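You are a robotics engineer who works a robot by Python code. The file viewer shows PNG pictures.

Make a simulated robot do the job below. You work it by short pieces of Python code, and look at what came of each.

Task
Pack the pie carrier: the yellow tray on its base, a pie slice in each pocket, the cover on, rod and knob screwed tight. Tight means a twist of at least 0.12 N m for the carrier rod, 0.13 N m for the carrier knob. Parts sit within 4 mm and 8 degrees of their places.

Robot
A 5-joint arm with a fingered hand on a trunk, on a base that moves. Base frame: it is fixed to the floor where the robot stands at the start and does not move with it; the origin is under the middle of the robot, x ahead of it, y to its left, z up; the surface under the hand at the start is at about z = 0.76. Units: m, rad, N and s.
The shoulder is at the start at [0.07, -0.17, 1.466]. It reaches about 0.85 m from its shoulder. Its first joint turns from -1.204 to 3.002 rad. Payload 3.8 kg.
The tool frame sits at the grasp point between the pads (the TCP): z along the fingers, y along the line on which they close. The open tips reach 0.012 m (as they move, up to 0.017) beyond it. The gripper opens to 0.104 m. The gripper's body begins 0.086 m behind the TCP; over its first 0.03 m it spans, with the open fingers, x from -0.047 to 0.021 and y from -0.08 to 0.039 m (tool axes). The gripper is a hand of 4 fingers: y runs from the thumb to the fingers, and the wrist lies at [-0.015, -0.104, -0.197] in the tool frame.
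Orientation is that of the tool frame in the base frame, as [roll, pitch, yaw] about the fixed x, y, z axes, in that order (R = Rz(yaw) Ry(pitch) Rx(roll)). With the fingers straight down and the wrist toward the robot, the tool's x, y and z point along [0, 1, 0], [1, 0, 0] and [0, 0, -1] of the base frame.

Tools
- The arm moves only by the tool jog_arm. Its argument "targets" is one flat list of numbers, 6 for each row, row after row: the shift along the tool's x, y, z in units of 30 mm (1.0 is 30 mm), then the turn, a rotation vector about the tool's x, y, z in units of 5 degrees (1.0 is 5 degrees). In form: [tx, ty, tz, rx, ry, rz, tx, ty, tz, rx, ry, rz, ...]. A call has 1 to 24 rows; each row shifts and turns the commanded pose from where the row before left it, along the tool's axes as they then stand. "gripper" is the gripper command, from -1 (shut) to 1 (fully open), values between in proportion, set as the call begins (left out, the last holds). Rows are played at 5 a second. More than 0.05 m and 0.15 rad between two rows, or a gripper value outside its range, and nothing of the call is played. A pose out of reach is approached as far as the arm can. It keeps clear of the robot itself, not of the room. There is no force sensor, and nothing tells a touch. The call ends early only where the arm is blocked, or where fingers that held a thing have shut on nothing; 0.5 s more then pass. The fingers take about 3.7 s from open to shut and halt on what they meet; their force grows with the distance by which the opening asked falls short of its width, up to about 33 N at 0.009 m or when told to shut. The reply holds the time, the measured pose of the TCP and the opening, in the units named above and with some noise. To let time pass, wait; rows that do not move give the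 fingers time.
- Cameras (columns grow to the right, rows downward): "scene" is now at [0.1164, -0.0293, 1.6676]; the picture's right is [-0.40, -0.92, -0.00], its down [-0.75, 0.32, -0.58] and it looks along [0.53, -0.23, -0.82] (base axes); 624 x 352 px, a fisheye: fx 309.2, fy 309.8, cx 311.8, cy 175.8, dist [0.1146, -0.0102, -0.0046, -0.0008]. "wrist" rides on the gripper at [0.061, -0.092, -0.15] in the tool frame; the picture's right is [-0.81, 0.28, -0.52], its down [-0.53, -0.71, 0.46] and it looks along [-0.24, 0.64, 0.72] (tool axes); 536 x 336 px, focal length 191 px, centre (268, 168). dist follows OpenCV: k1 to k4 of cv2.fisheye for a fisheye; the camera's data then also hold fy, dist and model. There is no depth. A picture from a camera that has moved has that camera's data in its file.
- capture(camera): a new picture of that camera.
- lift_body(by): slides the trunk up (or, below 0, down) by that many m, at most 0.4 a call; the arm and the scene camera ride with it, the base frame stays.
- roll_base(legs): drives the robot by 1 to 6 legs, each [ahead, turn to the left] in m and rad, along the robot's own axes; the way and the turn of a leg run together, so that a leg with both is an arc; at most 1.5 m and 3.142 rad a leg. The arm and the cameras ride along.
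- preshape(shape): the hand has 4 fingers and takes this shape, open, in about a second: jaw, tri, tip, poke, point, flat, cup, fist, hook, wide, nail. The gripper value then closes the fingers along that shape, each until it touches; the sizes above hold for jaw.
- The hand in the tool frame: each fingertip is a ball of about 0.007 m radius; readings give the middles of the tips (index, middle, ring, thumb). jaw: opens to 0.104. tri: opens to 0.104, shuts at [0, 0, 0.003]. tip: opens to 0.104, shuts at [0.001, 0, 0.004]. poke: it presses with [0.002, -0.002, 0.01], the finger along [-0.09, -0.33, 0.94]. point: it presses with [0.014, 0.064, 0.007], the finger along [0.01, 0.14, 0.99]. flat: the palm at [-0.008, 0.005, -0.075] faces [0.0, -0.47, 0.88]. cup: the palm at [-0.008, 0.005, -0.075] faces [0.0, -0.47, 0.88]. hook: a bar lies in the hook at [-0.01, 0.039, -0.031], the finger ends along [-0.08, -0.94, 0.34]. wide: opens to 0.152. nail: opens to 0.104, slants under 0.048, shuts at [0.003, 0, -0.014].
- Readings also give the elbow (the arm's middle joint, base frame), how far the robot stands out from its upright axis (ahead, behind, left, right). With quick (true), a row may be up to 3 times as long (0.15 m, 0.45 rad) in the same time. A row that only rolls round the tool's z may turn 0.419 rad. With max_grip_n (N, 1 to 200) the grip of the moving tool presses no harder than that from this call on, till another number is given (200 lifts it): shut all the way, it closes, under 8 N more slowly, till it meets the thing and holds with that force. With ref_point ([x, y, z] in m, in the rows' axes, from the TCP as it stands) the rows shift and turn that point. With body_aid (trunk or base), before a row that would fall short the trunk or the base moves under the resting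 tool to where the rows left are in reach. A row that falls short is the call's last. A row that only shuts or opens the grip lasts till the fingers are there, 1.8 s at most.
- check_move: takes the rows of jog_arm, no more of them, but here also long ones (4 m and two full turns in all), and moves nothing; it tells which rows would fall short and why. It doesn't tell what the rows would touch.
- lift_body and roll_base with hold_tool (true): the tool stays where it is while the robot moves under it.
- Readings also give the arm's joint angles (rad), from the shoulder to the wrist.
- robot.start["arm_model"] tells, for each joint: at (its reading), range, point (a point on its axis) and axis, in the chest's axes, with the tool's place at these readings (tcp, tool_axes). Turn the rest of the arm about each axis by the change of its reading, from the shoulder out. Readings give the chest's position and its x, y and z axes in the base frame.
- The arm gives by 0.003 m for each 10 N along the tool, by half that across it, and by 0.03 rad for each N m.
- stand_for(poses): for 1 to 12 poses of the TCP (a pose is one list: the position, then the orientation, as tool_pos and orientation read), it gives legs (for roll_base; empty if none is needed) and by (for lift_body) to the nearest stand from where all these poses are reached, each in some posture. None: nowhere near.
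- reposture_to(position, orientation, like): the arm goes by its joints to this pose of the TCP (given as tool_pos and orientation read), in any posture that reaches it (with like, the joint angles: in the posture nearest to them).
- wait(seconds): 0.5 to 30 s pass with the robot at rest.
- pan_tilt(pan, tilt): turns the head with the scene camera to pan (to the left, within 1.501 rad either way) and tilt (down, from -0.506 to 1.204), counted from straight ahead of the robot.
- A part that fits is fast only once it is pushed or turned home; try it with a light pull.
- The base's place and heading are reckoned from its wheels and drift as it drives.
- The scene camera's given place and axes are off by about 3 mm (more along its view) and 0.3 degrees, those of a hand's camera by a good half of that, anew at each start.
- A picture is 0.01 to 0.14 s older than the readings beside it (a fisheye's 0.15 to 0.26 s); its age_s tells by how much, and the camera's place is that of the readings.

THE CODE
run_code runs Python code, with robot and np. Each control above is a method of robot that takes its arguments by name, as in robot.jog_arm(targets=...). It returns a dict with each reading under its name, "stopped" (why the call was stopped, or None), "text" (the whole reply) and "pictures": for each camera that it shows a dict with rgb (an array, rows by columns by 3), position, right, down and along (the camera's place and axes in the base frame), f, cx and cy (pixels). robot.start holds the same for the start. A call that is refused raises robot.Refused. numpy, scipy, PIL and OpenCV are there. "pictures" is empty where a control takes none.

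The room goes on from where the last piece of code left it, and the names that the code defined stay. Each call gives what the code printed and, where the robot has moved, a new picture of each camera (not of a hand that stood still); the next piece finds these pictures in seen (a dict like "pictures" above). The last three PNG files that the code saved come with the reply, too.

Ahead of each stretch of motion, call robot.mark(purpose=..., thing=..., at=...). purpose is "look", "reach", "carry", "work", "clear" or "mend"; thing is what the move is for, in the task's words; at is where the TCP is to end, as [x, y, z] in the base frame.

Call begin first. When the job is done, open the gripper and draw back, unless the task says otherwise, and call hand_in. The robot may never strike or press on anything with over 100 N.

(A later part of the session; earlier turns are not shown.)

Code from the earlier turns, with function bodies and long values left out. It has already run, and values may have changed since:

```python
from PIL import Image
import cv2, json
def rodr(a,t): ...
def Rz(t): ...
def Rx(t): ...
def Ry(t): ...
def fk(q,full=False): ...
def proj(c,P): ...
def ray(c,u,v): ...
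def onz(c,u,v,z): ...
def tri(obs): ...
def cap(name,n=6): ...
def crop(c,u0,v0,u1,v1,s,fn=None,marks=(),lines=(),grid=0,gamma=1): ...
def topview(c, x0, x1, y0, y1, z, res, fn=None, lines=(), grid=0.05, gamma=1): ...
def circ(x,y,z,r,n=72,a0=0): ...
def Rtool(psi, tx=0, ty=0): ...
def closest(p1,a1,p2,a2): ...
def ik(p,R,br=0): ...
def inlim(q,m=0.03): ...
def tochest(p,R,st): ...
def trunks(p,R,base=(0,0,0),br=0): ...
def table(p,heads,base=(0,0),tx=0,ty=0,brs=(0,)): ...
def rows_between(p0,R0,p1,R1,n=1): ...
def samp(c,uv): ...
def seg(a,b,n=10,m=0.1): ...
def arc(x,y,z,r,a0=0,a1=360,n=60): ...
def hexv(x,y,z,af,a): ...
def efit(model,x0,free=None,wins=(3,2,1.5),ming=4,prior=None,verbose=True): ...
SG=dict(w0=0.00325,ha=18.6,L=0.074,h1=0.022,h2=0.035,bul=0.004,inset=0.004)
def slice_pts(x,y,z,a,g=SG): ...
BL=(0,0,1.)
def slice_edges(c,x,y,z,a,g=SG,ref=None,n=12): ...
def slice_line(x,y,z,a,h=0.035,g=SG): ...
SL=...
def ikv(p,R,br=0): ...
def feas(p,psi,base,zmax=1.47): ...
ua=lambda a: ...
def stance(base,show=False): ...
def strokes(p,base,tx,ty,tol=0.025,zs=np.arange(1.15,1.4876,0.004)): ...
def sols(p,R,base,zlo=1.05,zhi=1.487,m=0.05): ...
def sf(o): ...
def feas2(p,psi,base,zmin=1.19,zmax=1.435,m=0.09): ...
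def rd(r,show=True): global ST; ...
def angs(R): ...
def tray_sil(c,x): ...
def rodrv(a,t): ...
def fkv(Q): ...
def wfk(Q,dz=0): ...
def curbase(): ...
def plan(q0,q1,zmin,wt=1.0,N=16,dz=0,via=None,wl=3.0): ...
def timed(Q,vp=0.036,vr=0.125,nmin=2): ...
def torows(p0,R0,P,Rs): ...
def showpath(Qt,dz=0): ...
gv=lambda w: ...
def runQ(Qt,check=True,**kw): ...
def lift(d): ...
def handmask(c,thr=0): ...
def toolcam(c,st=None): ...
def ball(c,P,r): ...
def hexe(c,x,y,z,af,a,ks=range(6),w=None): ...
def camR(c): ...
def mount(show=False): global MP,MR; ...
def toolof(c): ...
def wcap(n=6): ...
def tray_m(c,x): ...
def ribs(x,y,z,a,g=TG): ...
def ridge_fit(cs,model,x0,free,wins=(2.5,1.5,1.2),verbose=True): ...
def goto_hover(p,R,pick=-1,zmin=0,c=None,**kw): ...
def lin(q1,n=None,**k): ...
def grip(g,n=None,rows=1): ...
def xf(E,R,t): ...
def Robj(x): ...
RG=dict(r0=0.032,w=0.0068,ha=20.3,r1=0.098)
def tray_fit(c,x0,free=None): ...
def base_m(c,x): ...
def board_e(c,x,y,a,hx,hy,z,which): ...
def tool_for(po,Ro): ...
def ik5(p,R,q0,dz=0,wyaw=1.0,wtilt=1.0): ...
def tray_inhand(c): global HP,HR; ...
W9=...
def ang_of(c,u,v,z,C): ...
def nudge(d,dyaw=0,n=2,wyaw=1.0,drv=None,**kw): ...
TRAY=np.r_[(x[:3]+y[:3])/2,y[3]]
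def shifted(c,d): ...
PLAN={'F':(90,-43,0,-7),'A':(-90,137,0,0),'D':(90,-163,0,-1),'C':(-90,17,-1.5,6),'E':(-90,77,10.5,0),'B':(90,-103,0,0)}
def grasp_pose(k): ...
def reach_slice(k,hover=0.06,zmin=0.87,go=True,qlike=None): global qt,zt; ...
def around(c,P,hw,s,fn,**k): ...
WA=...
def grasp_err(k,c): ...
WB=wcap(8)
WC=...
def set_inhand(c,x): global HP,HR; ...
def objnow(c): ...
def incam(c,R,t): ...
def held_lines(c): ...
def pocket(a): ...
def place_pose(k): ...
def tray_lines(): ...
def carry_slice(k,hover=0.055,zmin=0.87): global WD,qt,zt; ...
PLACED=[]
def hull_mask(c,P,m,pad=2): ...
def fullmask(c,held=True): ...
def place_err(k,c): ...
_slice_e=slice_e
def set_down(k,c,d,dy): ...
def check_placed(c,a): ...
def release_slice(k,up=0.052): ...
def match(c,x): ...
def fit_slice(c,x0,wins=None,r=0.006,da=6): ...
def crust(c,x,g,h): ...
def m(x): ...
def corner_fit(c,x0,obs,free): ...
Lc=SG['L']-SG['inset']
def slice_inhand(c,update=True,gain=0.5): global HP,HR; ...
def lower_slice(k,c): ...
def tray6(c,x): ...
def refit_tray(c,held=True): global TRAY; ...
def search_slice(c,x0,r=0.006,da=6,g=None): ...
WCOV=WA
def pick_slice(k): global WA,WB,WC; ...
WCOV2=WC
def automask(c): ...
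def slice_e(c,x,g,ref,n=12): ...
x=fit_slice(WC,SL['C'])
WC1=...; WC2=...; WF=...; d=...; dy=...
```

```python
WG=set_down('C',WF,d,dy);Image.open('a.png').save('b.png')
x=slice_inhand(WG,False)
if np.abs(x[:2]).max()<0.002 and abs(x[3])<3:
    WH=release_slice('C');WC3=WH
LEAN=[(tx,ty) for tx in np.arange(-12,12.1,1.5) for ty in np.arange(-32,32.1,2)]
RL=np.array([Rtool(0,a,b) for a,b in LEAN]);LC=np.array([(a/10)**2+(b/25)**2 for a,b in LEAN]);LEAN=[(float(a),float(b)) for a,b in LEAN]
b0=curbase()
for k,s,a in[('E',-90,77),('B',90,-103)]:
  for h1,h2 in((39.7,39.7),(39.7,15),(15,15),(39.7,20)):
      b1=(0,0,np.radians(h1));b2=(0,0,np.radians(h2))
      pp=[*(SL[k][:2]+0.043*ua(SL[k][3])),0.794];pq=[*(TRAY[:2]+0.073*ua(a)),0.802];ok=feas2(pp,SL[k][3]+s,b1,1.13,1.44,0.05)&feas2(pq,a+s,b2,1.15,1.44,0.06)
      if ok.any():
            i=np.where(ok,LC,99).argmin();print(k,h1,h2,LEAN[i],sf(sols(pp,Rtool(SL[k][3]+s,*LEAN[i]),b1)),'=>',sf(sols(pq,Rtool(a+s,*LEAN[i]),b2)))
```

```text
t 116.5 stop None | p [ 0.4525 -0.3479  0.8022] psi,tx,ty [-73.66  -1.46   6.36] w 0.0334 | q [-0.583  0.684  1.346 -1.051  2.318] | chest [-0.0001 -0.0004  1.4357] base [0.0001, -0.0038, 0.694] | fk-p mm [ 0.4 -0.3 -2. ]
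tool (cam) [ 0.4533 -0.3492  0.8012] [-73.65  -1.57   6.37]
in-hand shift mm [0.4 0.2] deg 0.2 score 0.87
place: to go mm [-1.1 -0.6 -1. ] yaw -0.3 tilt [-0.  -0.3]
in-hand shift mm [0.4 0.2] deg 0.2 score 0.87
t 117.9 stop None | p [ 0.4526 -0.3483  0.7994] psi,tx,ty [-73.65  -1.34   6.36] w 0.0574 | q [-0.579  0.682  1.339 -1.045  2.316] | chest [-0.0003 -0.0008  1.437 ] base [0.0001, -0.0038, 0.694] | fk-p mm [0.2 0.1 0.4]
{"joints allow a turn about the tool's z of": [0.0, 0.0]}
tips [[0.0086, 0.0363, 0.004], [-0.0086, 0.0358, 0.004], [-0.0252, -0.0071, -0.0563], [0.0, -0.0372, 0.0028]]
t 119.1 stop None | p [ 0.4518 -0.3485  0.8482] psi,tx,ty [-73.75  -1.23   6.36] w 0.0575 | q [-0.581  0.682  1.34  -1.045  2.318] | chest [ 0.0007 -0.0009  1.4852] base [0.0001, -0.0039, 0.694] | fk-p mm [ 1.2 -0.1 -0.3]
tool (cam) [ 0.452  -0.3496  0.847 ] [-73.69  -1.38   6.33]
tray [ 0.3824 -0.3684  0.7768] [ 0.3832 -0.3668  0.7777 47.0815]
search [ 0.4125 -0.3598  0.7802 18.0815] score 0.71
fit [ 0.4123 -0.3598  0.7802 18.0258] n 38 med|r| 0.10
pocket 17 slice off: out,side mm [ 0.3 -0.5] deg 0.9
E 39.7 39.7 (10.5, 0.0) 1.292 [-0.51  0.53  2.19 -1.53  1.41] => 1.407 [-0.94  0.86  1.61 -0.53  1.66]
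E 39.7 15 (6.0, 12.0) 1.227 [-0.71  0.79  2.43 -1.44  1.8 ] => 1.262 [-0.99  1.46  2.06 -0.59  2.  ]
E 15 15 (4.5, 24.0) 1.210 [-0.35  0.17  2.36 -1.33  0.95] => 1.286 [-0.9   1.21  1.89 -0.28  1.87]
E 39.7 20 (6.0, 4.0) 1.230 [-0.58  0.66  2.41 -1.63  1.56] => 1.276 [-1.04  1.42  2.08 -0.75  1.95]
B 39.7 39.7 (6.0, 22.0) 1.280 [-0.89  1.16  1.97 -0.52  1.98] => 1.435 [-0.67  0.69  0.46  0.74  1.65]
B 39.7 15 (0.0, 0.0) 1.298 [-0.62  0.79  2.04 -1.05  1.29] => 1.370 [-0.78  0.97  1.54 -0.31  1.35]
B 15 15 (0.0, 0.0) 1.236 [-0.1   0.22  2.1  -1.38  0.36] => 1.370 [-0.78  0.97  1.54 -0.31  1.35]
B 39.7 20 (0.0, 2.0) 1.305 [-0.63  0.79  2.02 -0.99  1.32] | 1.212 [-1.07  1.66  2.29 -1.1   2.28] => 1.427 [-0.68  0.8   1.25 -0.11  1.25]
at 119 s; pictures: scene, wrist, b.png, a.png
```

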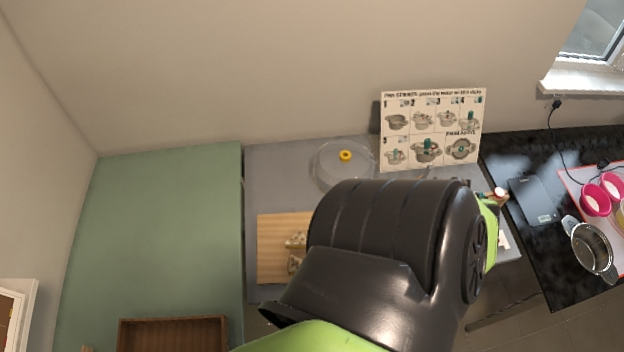

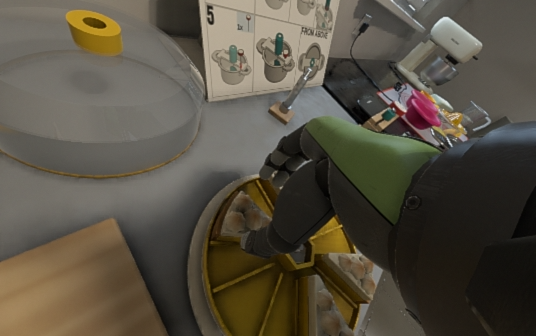

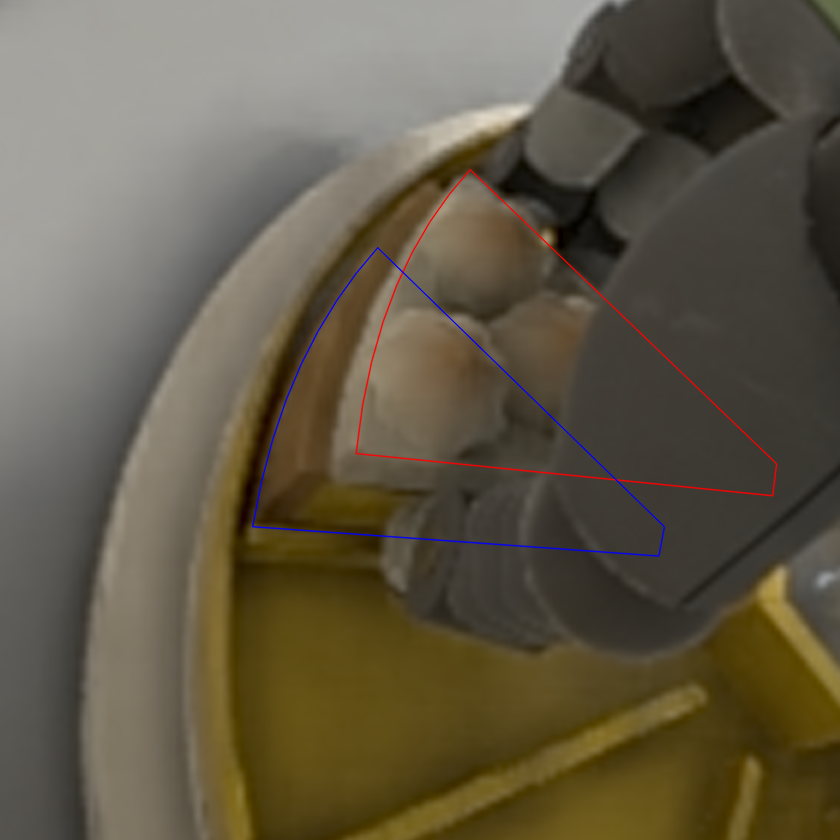

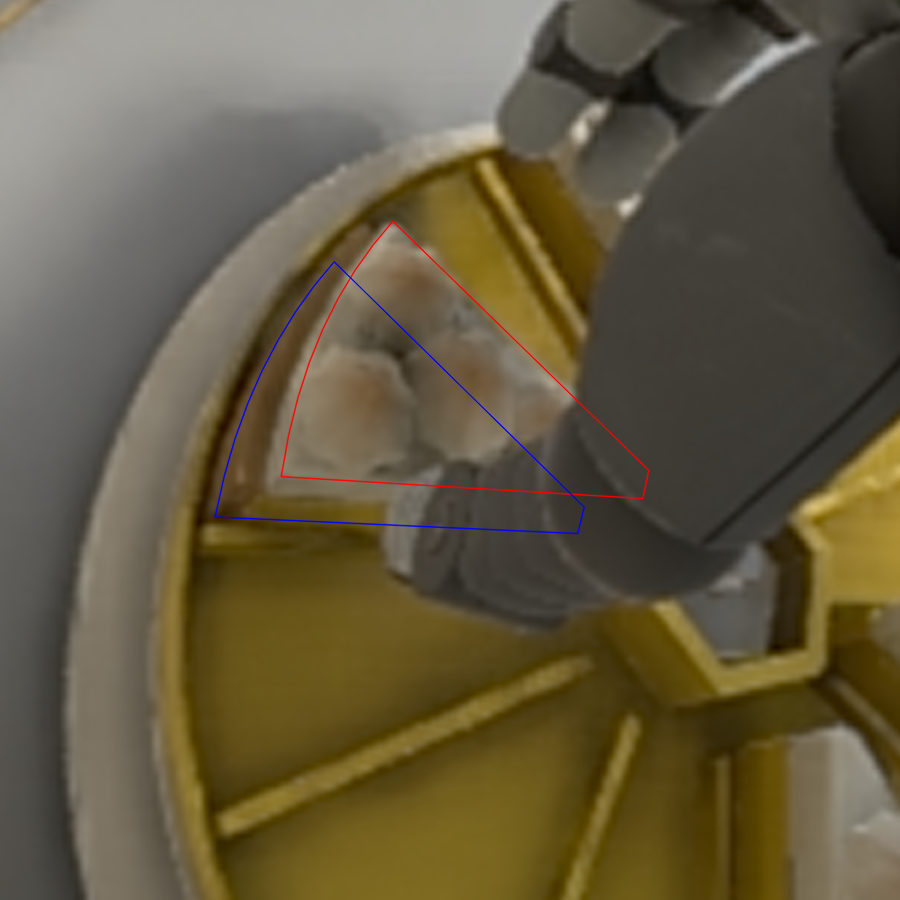

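```python
HGR=0.024;PLAN['E']=(-90,77,10.5,0)
if reach_slice('E'): ok=pick_slice('E')
```

```text
1.293 [-0.51  0.53  2.2  -1.54  1.41]
11 z [0.858 0.876 0.895 0.909 0.921 0.933 0.945 0.957 0.971 0.983 0.989] lean [ 6.  5.  3.  2.  1.  3.  5.  7.  9. 10. 11.]
t 121.7 stop None | p [ 0.4139 -0.0754  0.989 ] psi,tx,ty [-24.13  10.63  -0.12] w 0.0592 | q [-0.511  0.529  2.197 -1.545  1.41 ] | chest [ 0.0004 -0.0008  1.4851] base [0.0001, -0.0038, 0.694] | fk-p mm [ 0.2 -0.7 -0.9]
{"joints allow a turn about the tool's z of": [0.0, 0.0]}
q err [ 0.0027 -0.0012 -0.0057 -0.0015  0.0005]
t 123.7 stop None | p [ 0.4136 -0.0755  0.858 ] psi,tx,ty [-24.34  10.52  -0.  ] w 0.0592 | q [-0.511  0.529  2.197 -1.545  1.414] | chest [-0.0003  0.      1.3531] base [0.0001, -0.0038, 0.694] | fk-p mm [-0.   0.3 -1.8]
tool (cam) [ 0.4141 -0.0759  0.8566] [-24.14  10.41  -0.09]
search [ 0.397  -0.1155  0.773  65.0943] score 0.44
fit [ 0.3967 -0.1151  0.773  64.9149] n 49 med|r| 0.18
match 0.78
to go mm [  0.8  -0.2 -59.6] yaw -0.9
t 125.0 stop None | p [ 0.414  -0.0758  0.7973] psi,tx,ty [-24.34  10.52  -0.  ] w 0.059 | q [-0.51   0.529  2.199 -1.546  1.412] | chest [-0.0009  0.      1.2934] base [0.0001, -0.0038, 0.694] | fk-p mm [-0.8  1.2 -0.1]
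tool (cam) [ 0.4153 -0.0754  0.7969] [-24.23  10.47   0.03]
search [ 0.3972 -0.1147  0.773  63.9149] score 0.64
fit [ 0.3977 -0.1152  0.773  64.2654] n 23 med|r| 0.10
to go mm [ 1.  -1.   0.1] yaw -1.5
match 0.82
t 126.9 stop None | p [ 0.4141 -0.0758  0.7969] psi,tx,ty [-24.34  10.52  -0.  ] w 0.0356 | q [-0.51   0.529  2.197 -1.545  1.412] | chest [-0.0008 -0.0001  1.2934] base [0.0001, -0.0038, 0.694] | fk-p mm [-0.8  0.8 -0.3]
{"joints allow a turn about the tool's z of": [0.0, 0.0]}
tips [[0.0085, 0.0262, 0.0041], [-0.0091, 0.0197, 0.0041], [-0.0253, -0.0067, -0.0603], [-0.0004, -0.0295, 0.0035]]
tool (cam) [ 0.4154 -0.0754  0.7964] [-24.22  10.49   0.06]
search [ 0.3959 -0.1131  0.773  66.2654] score 0.53
fit [ 0.3959 -0.1136  0.773  66.2632] n 23 med|r| 0.09
at 127 s; pictures: scene, wrist, b.png
```

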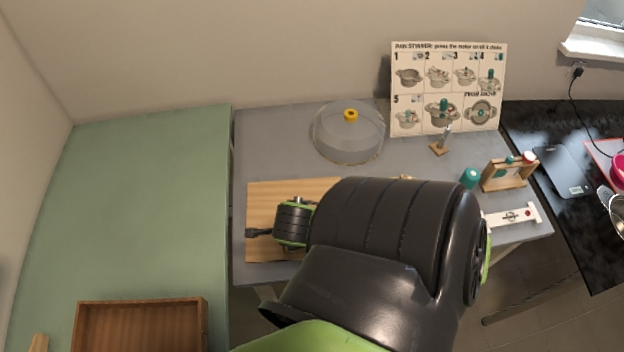

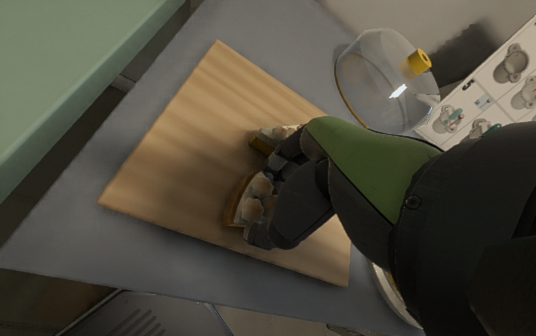

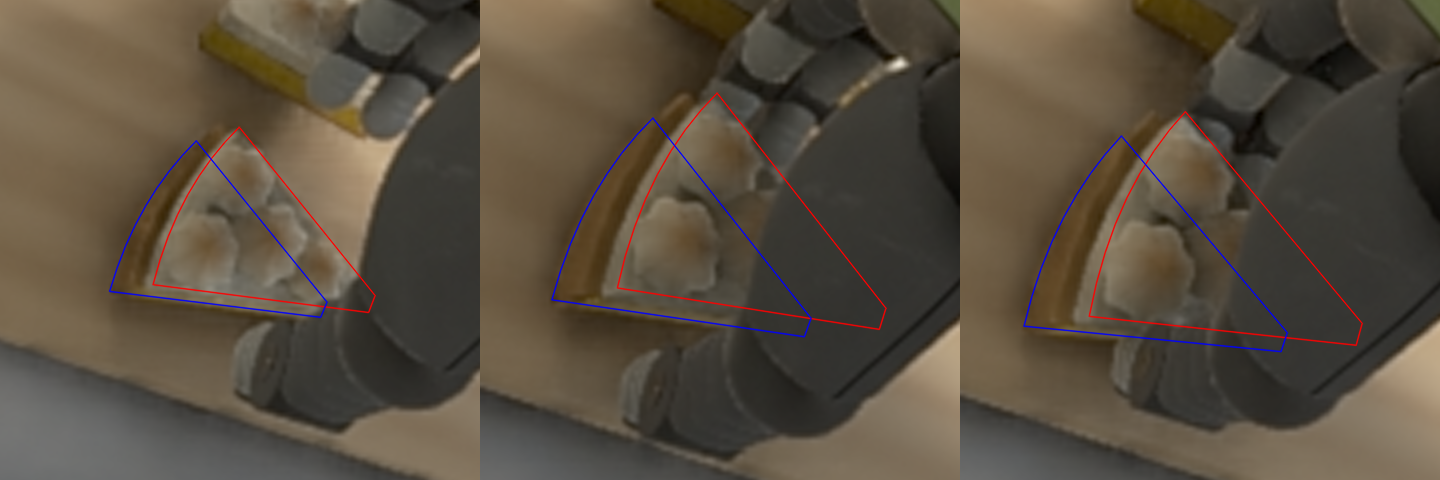

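```python
TP,TR=place_pose('E');so=sols(TP,TR,curbase(),m=0.03);print(sf(so));zt,qt=max(so,key=lambda s:s[0])
robot.mark(purpose='carry',thing='pie slice',at=[float(v) for v in TP])
lift(0.02);WD=wcap(8);slice_inhand(WD,False);print(ST['fingertips'])
Image.fromarray(np.hstack([crop(c,210,160,285,245,9,gamma=0.55,grid=5) for c in (WC,WD)])).save('a.png')
```

```text
1.402 [-0.96  0.89  1.63 -0.54  1.7 ]
t 127.9 stop None | p [ 0.4146 -0.0753  0.8162] psi,tx,ty [-24.22  10.63   0.  ] w 0.035 | q [-0.511  0.527  2.194 -1.539  1.412] | chest [ 0.0007 -0.0011  1.3132] base [0.0001, -0.0038, 0.694] | fk-p mm [-0.2 -0.2 -1. ]
tool (cam) [ 0.4143 -0.0765  0.8156] [-24.19  10.5   -0.06]
in-hand shift mm [0.  0.6] deg 1.3 score 0.67
[[0.0097, 0.0255, 0.0042], [-0.0088, 0.0185, 0.004], [-0.0245, -0.0045, -0.0652], [-0.0004, -0.0295, 0.0035]]
at 128 s; pictures: scene, wrist, a.png
```

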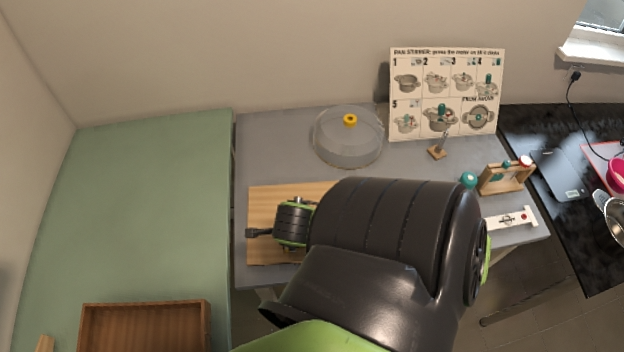

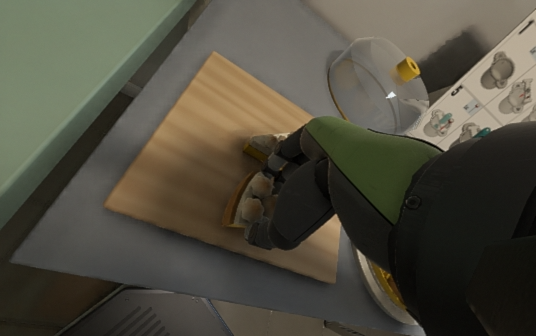

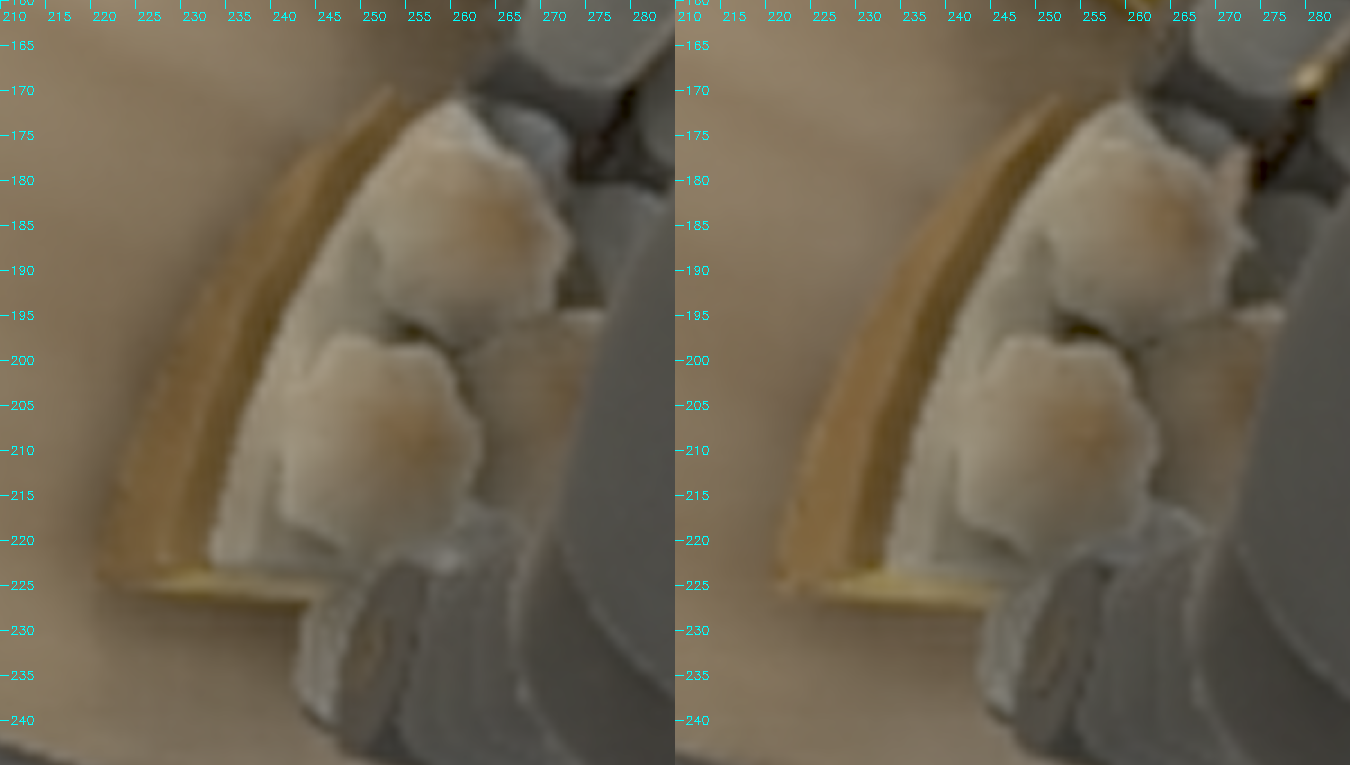

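```python
obs=[((SG['L'],1,0),(220.9,225.7)),((SG['L'],1,0.0235),(228.1,223)),((Lc,1,SG['h1']),(233.4,223.1)),((SG['L'],-1,0.0235),(252.6,170.3)),((Lc,-1,SG['h2']),(260.6,171))]
o=objnow(WD);print(o)
x1=corner_fit(WD,o,obs,[0,1,3]);x2=corner_fit(WD,o,obs,[0,1,3,4,5])
f6=lambda x:[slice_line(0,0,0,0,h)@Robj(x).T+x[:3] for h in(SG['h2'],0,0.0229)]
Image.fromarray(np.hstack([crop(WD,210,160,285,245,9,gamma=0.55,lines=f6(x)) for x in (x1,x2)])).save('a.png')
```

```text
[ 0.3948 -0.1148  0.7922 66.3198 -0.0991  0.0621]
corners [ 0.3948 -0.115   0.7922 67.5256  0.      0.    ] [ 0.  -0.6 -0.1  0.3 -0.1  0.7  0.4 -0.2 -0.1 -0.4]
corners [ 0.3936 -0.1148  0.7922 66.9617  0.3917  1.9934] [-0.1 -0.1  0.1 -0.2  0.   0.3  0.2  0.2 -0.2 -0.2]
at 128 s; pictures: a.png
```

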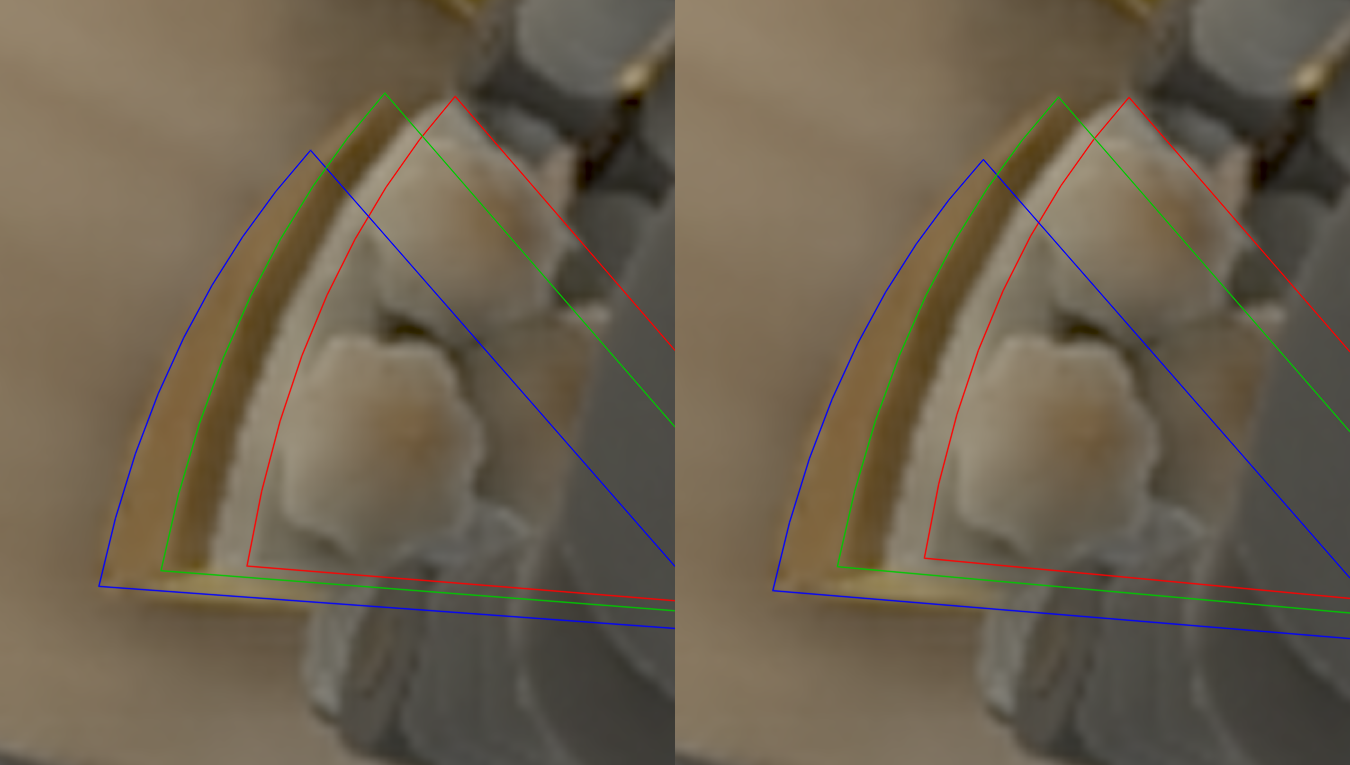

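```python
set_inhand(WD,x2);TRAY[:3]=[0.3833,-0.3665,0.7777]
if carry_slice('E'):
    WE=wcap(8);crop(WE,100,50,420,336,3,'b.png',gamma=0.7,lines=held_lines(WE)+tray_lines())
    WF,d,dy=lower_slice('E',WE)
```

```text
Traceback (most recent call last):
  File "code67", line 3, in <module>
    if carry_slice('E'):
       ~~~~~~~~~~~^^^^^
  File "code43", line 30, in carry_slice
    TP,TR=place_pose(k);so=sols(TP,TR,curbase(),m=0.03);print(sf(so));zt,qt=max(so,key=lambda s:s[0])
                                                                            ~~~^^^^^^^^^^^^^^^^^^^^^^
ValueError: max() iterable argument is empty
at 128 s; pictures: none, as the robot has not moved
```

```python
x3=x2.copy();x3[4:]=0;x3[:2]=(x1[:2]+x2[:2])/2;x3[3]=(x1[3]+x2[3])/2;set_inhand(WD,x3)
if carry_slice('E'):
    WE=wcap(8);crop(WE,100,50,420,336,3,'b.png',gamma=0.7,lines=held_lines(WE)+tray_lines())
    WF,d,dy=lower_slice('E',WE)
```

```text
1.397 [-0.97  0.9   1.66 -0.57  1.73]
t 130.0 stop None | p [ 0.4151 -0.0756  0.9544] psi,tx,ty [-24.28  10.52  -0.  ] w 0.035 | q [-0.511  0.529  2.194 -1.541  1.412] | chest [ 0.0012 -0.001   1.452 ] base [0.0001, -0.0038, 0.694] | fk-p mm [ 0.1 -0.7 -0.2]
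tool (cam) [ 0.4152 -0.0759  0.9535] [-24.23  10.49   0.03]
in-hand shift mm [ 0.4 -0.9] deg 0.1 score 0.66
10 z [0.948 0.936 0.923 0.912 0.902 0.893 0.883 0.872 0.862 0.857] tilt [0. 1. 1. 1. 1. 1. 1. 1. 0. 0.]
t 132.4 stop None | p [ 0.4012 -0.2961  0.8584] psi,tx,ty [-14.21  10.69  -0.06] w 0.0338 | q [-0.974  0.897  1.656 -0.564  1.726] | chest [ 0.001  -0.001   1.4519] base [0.0001, -0.0038, 0.694] | fk-p mm [ 1.  -0.4 -0.8]
{"joints allow a turn about the tool's z of": [0.0, 0.0]}
q err [-0.0059  0.0057  0.003   0.0023  0.004 ]
tool (cam) [ 0.4026 -0.2967  0.8562] [-14.16  10.49  -0.09]
in-hand shift mm [ 0.  -0.3] deg 0.2 score 0.75
tray [ 0.3838 -0.3669  0.7761] [ 0.3837 -0.3659  0.7777 47.0314]
place: to go mm [  0.6   0.9 -52.9] yaw -0.4 tilt [-0. -0.]
t 133.5 stop None | p [ 0.4022 -0.2963  0.8176] psi,tx,ty [-14.22  10.69  -0.12] w 0.0338 | q [-0.976  0.899  1.656 -0.565  1.726] | chest [ 0.0009 -0.0007  1.4122] base [0.0001, -0.0038, 0.694] | fk-p mm [-0.2 -1.1  0.7]
tool (cam) [ 0.4017 -0.2962  0.8188] [-14.15  10.46  -0.13]
in-hand shift mm [-0.  -1.3] deg -0.2 score 0.73
tray [ 0.3834 -0.3699  0.778 ] [ 0.3825 -0.3655  0.7777 47.4739]
place: to go mm [ -0.1  -0.7 -14.6] yaw 0.1 tilt [-0.1 -0. ]
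at 134 s; pictures: scene, wrist, b.png, a.png
```

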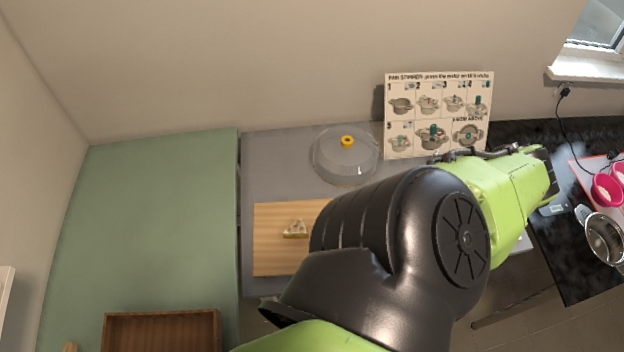

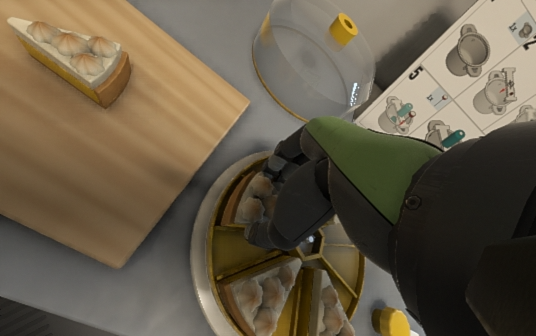

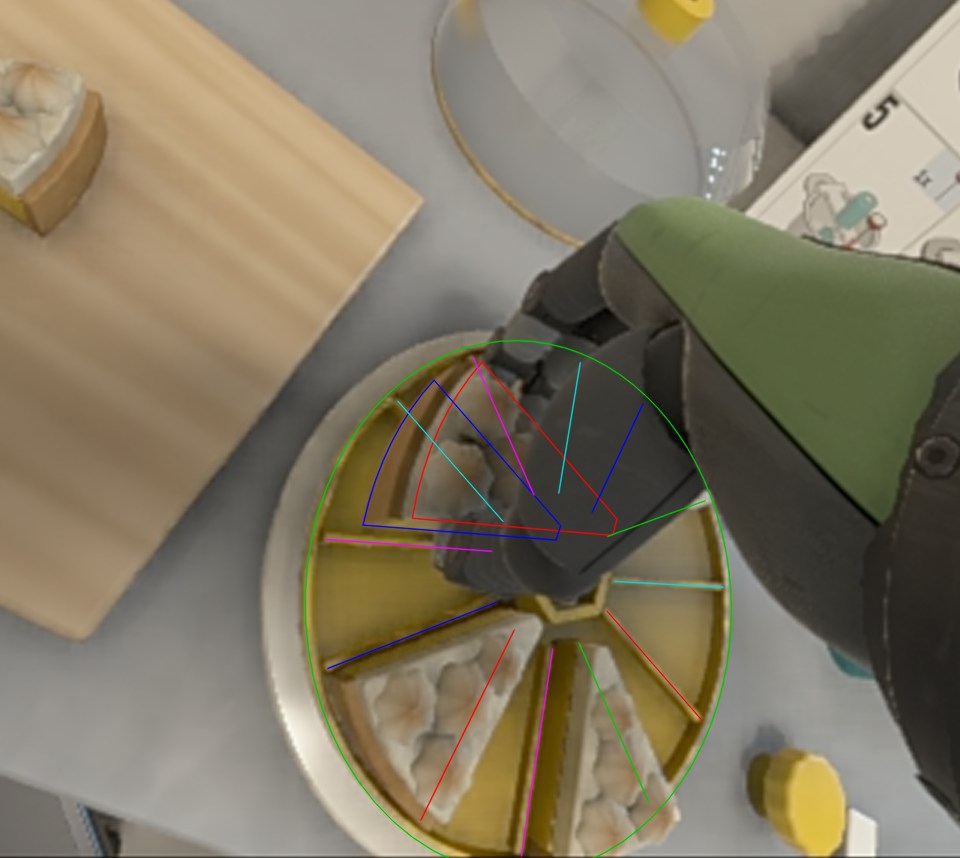

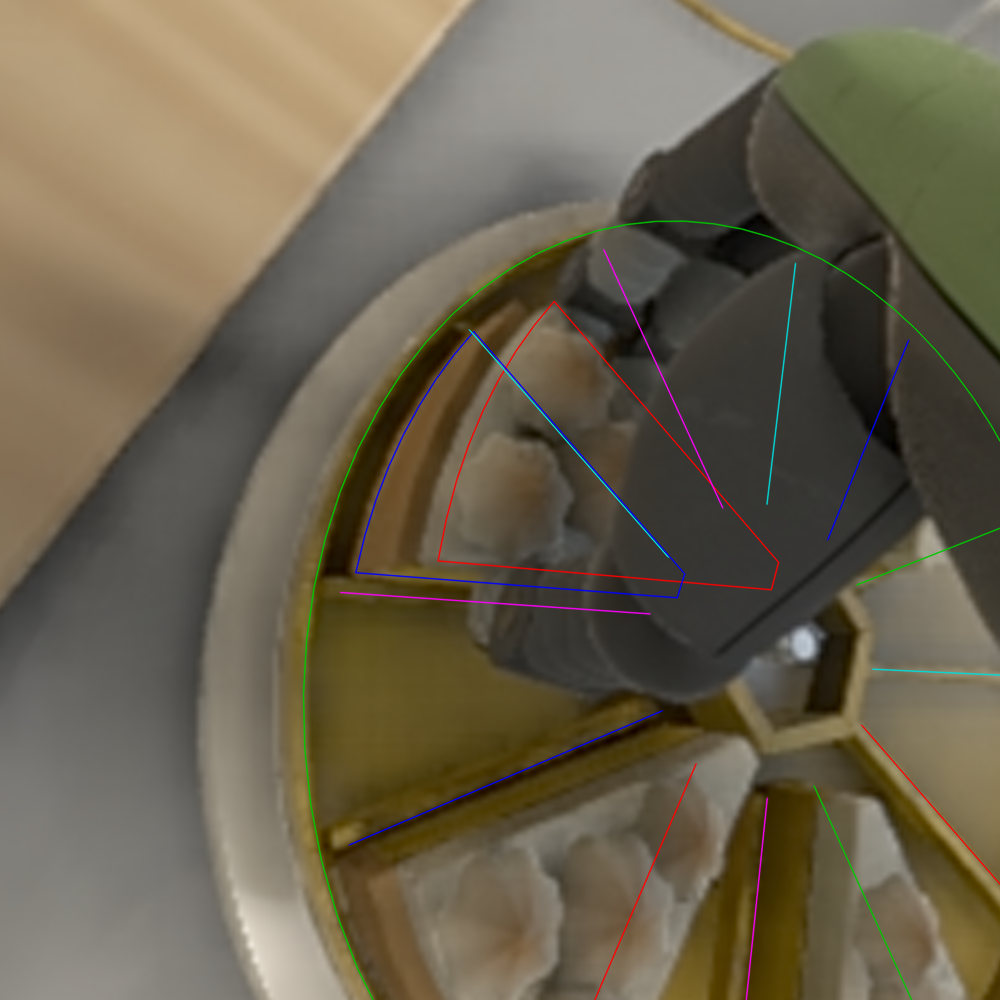

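```python
def refit_tray(c,held=True):
    global TRAY
    c['mask']=fullmask(c,held);x=np.r_[TRAY[:2],0.7777,TRAY[3],0,0]
    def m(v):
        E=tray6(c,v);return [(E[0][0],E[0][1],(-0.55,0,1.0))]+E[1:]+E[1:]
    x=efit(m,x,[0,1],wins=(5,3,2,1,1),verbose=False)
    y=ridge_fit([c],lambda y:[seg(*r,12) for r in ribs(y[0],y[1],y[2]+0.010,y[3],RG)],x,[0,1,3],wins=(3,2,2),verbose=False)
    x[3]=y[3];x=efit(m,x,[0,1,2],wins=(1.5,1),prior=lambda v:np.r_[(v[2]-0.7777)*900,(v[:2]-y[:2])*600],verbose=False)
    TRAY=np.r_[(x[:3]+y[:3])/2,y[3]];print('tray',np.round(x[:3],4),np.round(y[:4],4))
TRAY=np.array([0.383,-0.3655,0.7777,47.0]);refit_tray(WF);d,dy=place_err('E',WF)
crop(WF,190,140,370,336,5,'a.png',gamma=0.6,lines=held_lines(WF)+tray_lines()+[hexv(TRAY[0],TRAY[1],TRAY[2]+0.023,0.0338,TRAY[3])])
```

```text
tray [ 0.3822 -0.3653  0.7772] [ 0.3826 -0.3655  0.7777 47.3547]
place: to go mm [ -0.5   1.5 -14.9] yaw -0.0 tilt [-0.1 -0. ]
at 134 s; pictures: a.png
```

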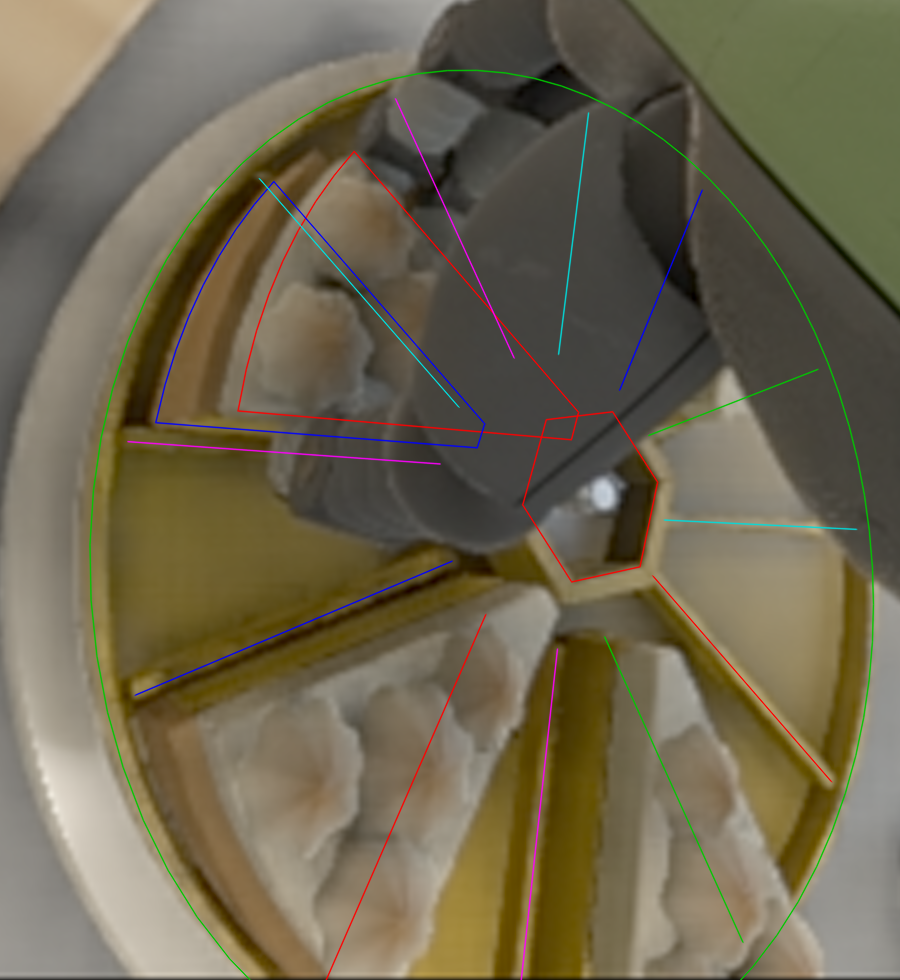

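```python
TRAY=np.array([0.3828,-0.3654,0.7776,46.7]);d,dy=place_err('E',WF)
nudge(np.r_[d[:2],0],0)
WG=set_down('E',WF,np.r_[0,0,d[2]],0)
```

```text
place: to go mm [  0.7   1.3 -14.8] yaw -0.7 tilt [-0.1 -0. ]
t 134.2 stop None | p [ 0.4026 -0.2953  0.8167] psi,tx,ty [-14.21  10.58  -0.06] w 0.0338 | q [-0.969  0.894  1.655 -0.567  1.719] | chest [ 0.001  -0.0009  1.4122] base [0.0001, -0.0038, 0.694] | fk-p mm [ 0.5 -0.4  0.8]
{"joints allow a turn about the tool's z of": [0.0, 0.0]}
q err [ 0.0037 -0.0032 -0.0028  0.0017 -0.0043]
t 135.0 stop None | p [ 0.4048 -0.2944  0.805 ] psi,tx,ty [-14.34  10.35  -0.17] w 0.034 | q [-0.972  0.904  1.66  -0.572  1.731] | chest [-0.0011  0.001   1.3974] base [0.0001, -0.0039, 0.694] | fk-p mm [-0.6  0.3  0.4]
tool (cam) [ 0.4049 -0.2948  0.8038] [-14.18  10.25  -0.06]
in-hand shift mm [-0.2  0.6] deg -0.8 score 0.70
place: to go mm [-2.6 -0.1  0.1] yaw -0.6 tilt [-0.1 -0.2]
at 135 s; pictures: scene, wrist, a.png
```

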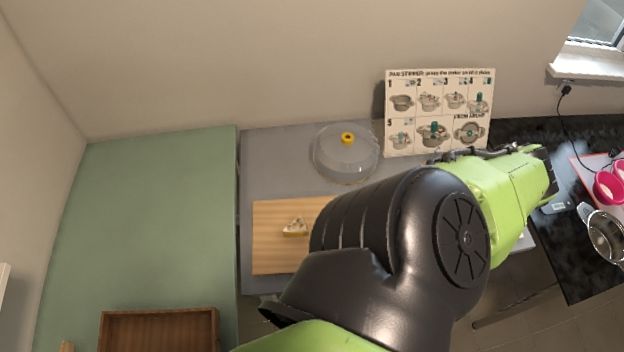

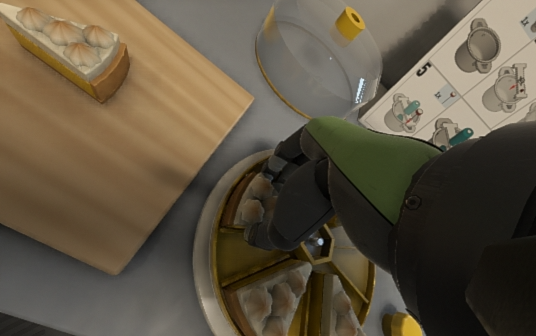

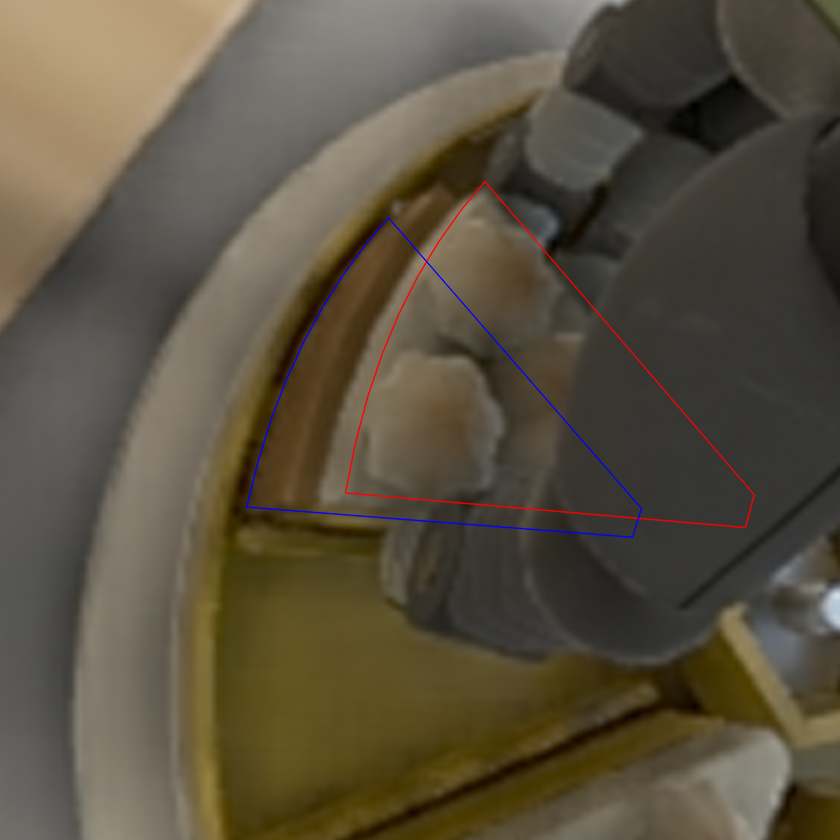

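```python
def release_slice(k,up=0.052,w=0.054):
    a=PLAN[k][1];robot.mark(purpose='clear',thing='pie slice',at=[float(v) for v in ST['p']+[0,0,up]])
    grip(gv(w));lift(min(up,1.486-ST['cp'][2]));PLACED.append(a)
    c=wcap(8);refit_tray(c,False);x=check_placed(c,a);P=pocket(a);c['off']=np.r_[x[:2]-P[:2],x[3]-P[3]]
    around(c,np.r_[P[:2]+0.02*ua(P[3]),0.79],90,5,'a.png',gamma=0.7,lines=[slice_line(*pocket(b),SG['h2']) for b in PLACED]);return c
WH=release_slice('E');WE3=WH
HGR=0.0205;PLAN['B']=(90,-103,0,0)
if np.abs(WH['off'][:2]).max()<0.003 and reach_slice('B'): ok=pick_slice('B')
```

```text
t 136.5 stop None | p [ 0.4032 -0.2951  0.8031] psi,tx,ty [-14.18  10.4   -0.23] w 0.0558 | q [-0.967  0.894  1.655 -0.569  1.717] | chest [-0.0006 -0.0004  1.3959] base [0.0001, -0.0038, 0.694] | fk-p mm [-0.6  0.  -1.6]
{"joints allow a turn about the tool's z of": [0.0, 0.0]}
tips [[0.0089, 0.0355, 0.0032], [-0.009, 0.0355, 0.0038], [-0.0242, -0.0067, -0.0559], [0.0003, -0.0351, 0.003]]
t 137.8 stop None | p [ 0.4032 -0.2964  0.8548] psi,tx,ty [-14.23  10.46  -0.17] w 0.055 | q [-0.969  0.894  1.656 -0.567  1.719] | chest [-0.0008  0.0001  1.449 ] base [0.0001, -0.0039, 0.694] | fk-p mm [-1.8  2.1 -0.3]
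tool (cam) [ 0.4034 -0.2948  0.8543] [-14.15  10.37  -0.08]
tray [ 0.3843 -0.3654  0.7768] [ 0.385  -0.3666  0.7777 45.7902]
search [ 0.3924 -0.3363  0.7802 76.7902] score 0.68
fit [ 0.3917 -0.3362  0.7802 75.8609] n 43 med|r| 0.12
pocket 77 slice off: out,side mm [0.4 0.5] deg 0.1
1.299 [-0.61  0.79  2.04 -1.05  1.29]
8 z [0.862 0.876 0.892 0.905 0.917 0.928 0.938 0.944] lean [10.  9.  8.  6.  4.  2.  1.  0.]
t 139.8 stop None | p [ 0.4879 -0.1099  0.9436] psi,tx,ty [-0.62 -0.09 -0.11] w 0.0602 | q [-0.613  0.789  2.037 -1.051  1.293] | chest [-0.0006  0.0002  1.449 ] base [0.0001, -0.0038, 0.694] | fk-p mm [-1.6  0.8  0.4]
{"joints allow a turn about the tool's z of": [0.0, 0.0]}
q err [ 0.0003  0.0035 -0.0007 -0.0022  0.0028]
t 141.2 stop None | p [ 0.4886 -0.1099  0.8531] psi,tx,ty [-0.56 -0.21 -0.  ] w 0.0602 | q [-0.614  0.794  2.04  -1.051  1.299] | chest [ 0.0007 -0.0014  1.3582] base [0.0001, -0.0038, 0.694] | fk-p mm [-0.3 -0.3  1.4]
tool (cam) [ 0.4892 -0.1085  0.8539] [-0.51 -0.23 -0.03]
search [  0.4887  -0.0627   0.773  -89.516 ] score 0.49
fit [  0.4887  -0.0627   0.773  -89.4549] n 42 med|r| 0.12
match 0.68
to go mm [ -0.2   2.8 -60.4] yaw 1.1
t 142.0 stop None | p [ 0.4872 -0.1072  0.855 ] psi,tx,ty [ 0.41 -0.26 -0.11] w 0.0602 | q [-0.611  0.787  2.037 -1.04   1.278] | chest [0.0006 0.0001 1.3582] base [0.0001, -0.0038, 0.694] | fk-p mm [ 0.9  0.7 -1.3]
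{"joints allow a turn about the tool's z of": [0.0, 0.0]}
q err [-0.0002 -0.0015 -0.0035  0.0034 -0.0012]
t 143.3 stop None | p [ 0.4864 -0.1074  0.7942] psi,tx,ty [ 0.41 -0.26 -0.11] w 0.0602 | q [-0.614  0.791  2.042 -1.044  1.281] | chest [ 0.0001 -0.0002  1.2982] base [0.0001, -0.0038, 0.694] | fk-p mm [0.8 0.2 0.7]
tool (cam) [ 0.4875 -0.107   0.7939] [ 0.47 -0.42 -0.06]
search [  0.4877  -0.0632   0.773  -89.4549] score 0.61
fit [  0.4873  -0.0633   0.773  -88.7283] n 36 med|r| 0.22
to go mm [ 0.8  0.7 -0.4] yaw 0.8
match 1.0
t 145.2 stop None | p [ 0.4865 -0.1073  0.7938] psi,tx,ty [ 0.41 -0.26 -0.  ] w 0.0332 | q [-0.613  0.789  2.04  -1.042  1.281] | chest [ 0.0002 -0.0002  1.2983] base [0.0001, -0.0038, 0.694] | fk-p mm [0.7 0.4 0.5]
{"joints allow a turn about the tool's z of": [0.0, 0.0]}
tips [[0.0087, 0.0174, 0.0033], [-0.0087, 0.0242, 0.0037], [-0.0255, -0.0055, -0.0595], [0.0005, -0.0278, 0.0028]]
tool (cam) [ 0.4875 -0.1069  0.7935] [ 0.46 -0.4  -0.03]
search [  0.4843  -0.0649   0.773  -90.7283] score 0.65
fit [  0.4841  -0.065    0.773  -90.2523] n 21 med|r| 0.02
at 145 s; pictures: scene, wrist, a.png, b.png
```

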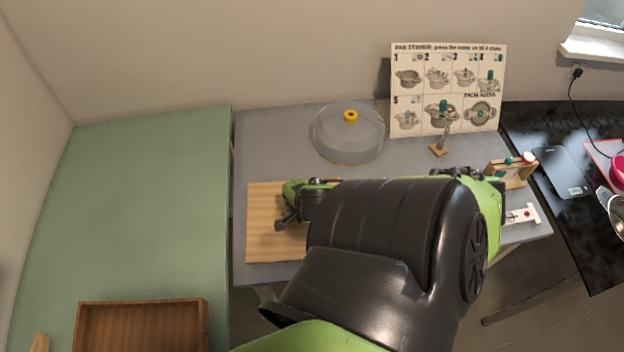

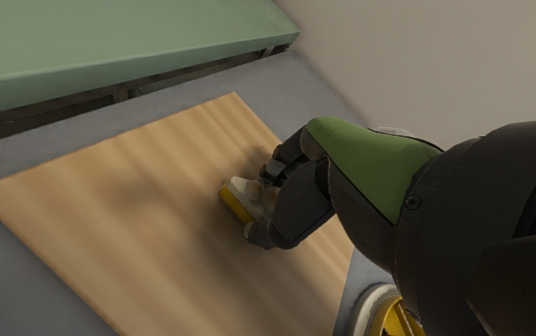

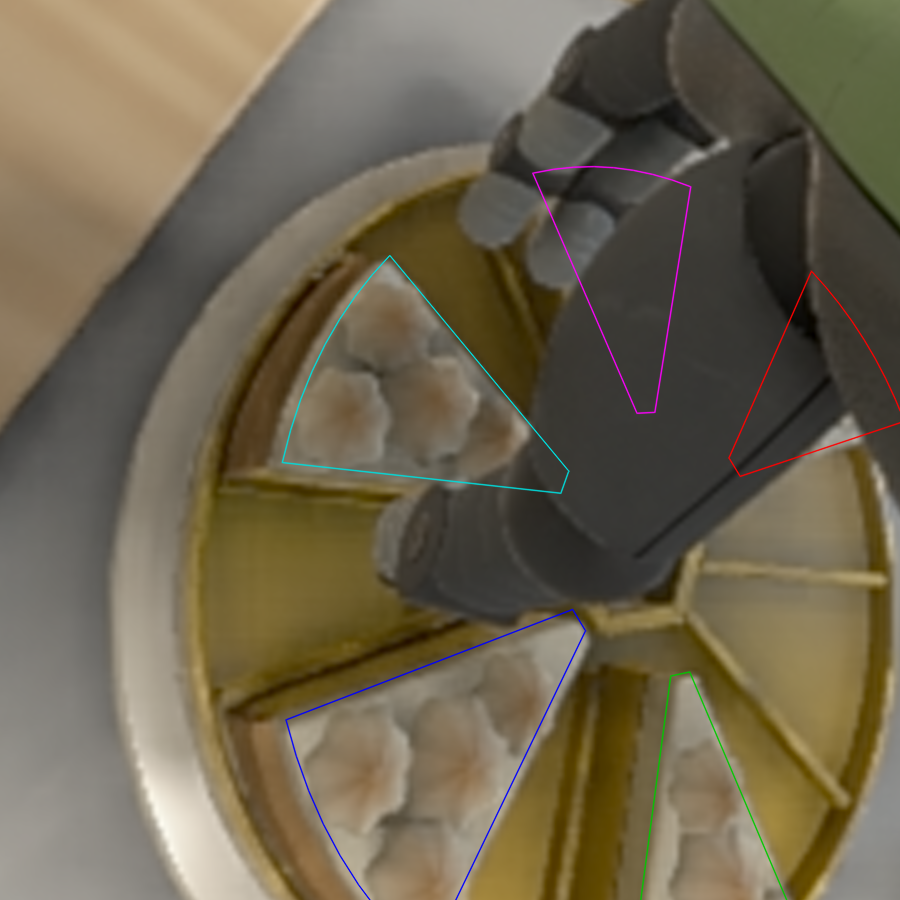

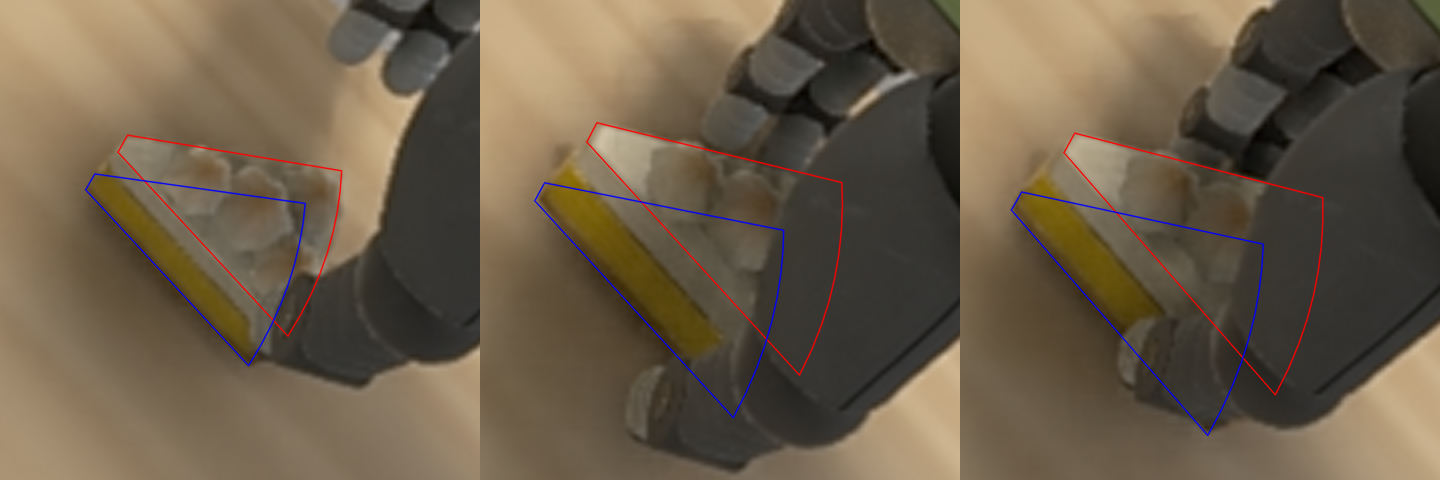

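```python
RP=np.array([0.540,-0.619,0.815])
Image.fromarray(np.hstack([around(c,RP,36,7,None,grid=10,gamma=0.8) for c in(WC1,WC2,WCOV2)])).save('a.png')
KP=np.array([0.302,-0.533,0.775])
Image.fromarray(np.hstack([around(c,KP,28,9,None,grid=10,gamma=0.8) for c in(WE3,WCOV2,WE)])).save('b.png')
CP=np.array([0.692,-0.362,0.855])
Image.fromarray(np.hstack([around(c,CP,36,7,None,grid=10,gamma=0.8) for c in(WC1,WCOV,W9)])).save('c.png')
```

```text
Traceback (most recent call last):
  File "code72", line 3, in <module>
    Image.fromarray(np.hstack([around(c,RP,36,7,None,grid=10,gamma=0.8) for c in(WC1,WC2,WCOV2)])).save('a.png')
                    ~~~~~~~~~^^^^^^^^^^^^^^^^^^^^^^^^^^^^^^^^^^^^^^^^^^^^^^^^^^^^^^^^^^^^^^^^^^^^
ValueError: all the input array dimensions except for the concatenation axis must match exactly, but along dimension 0, the array at index 0 has size 504 and the array at index 2 has size 497
at 145 s; pictures: none, as the robot has not moved
```

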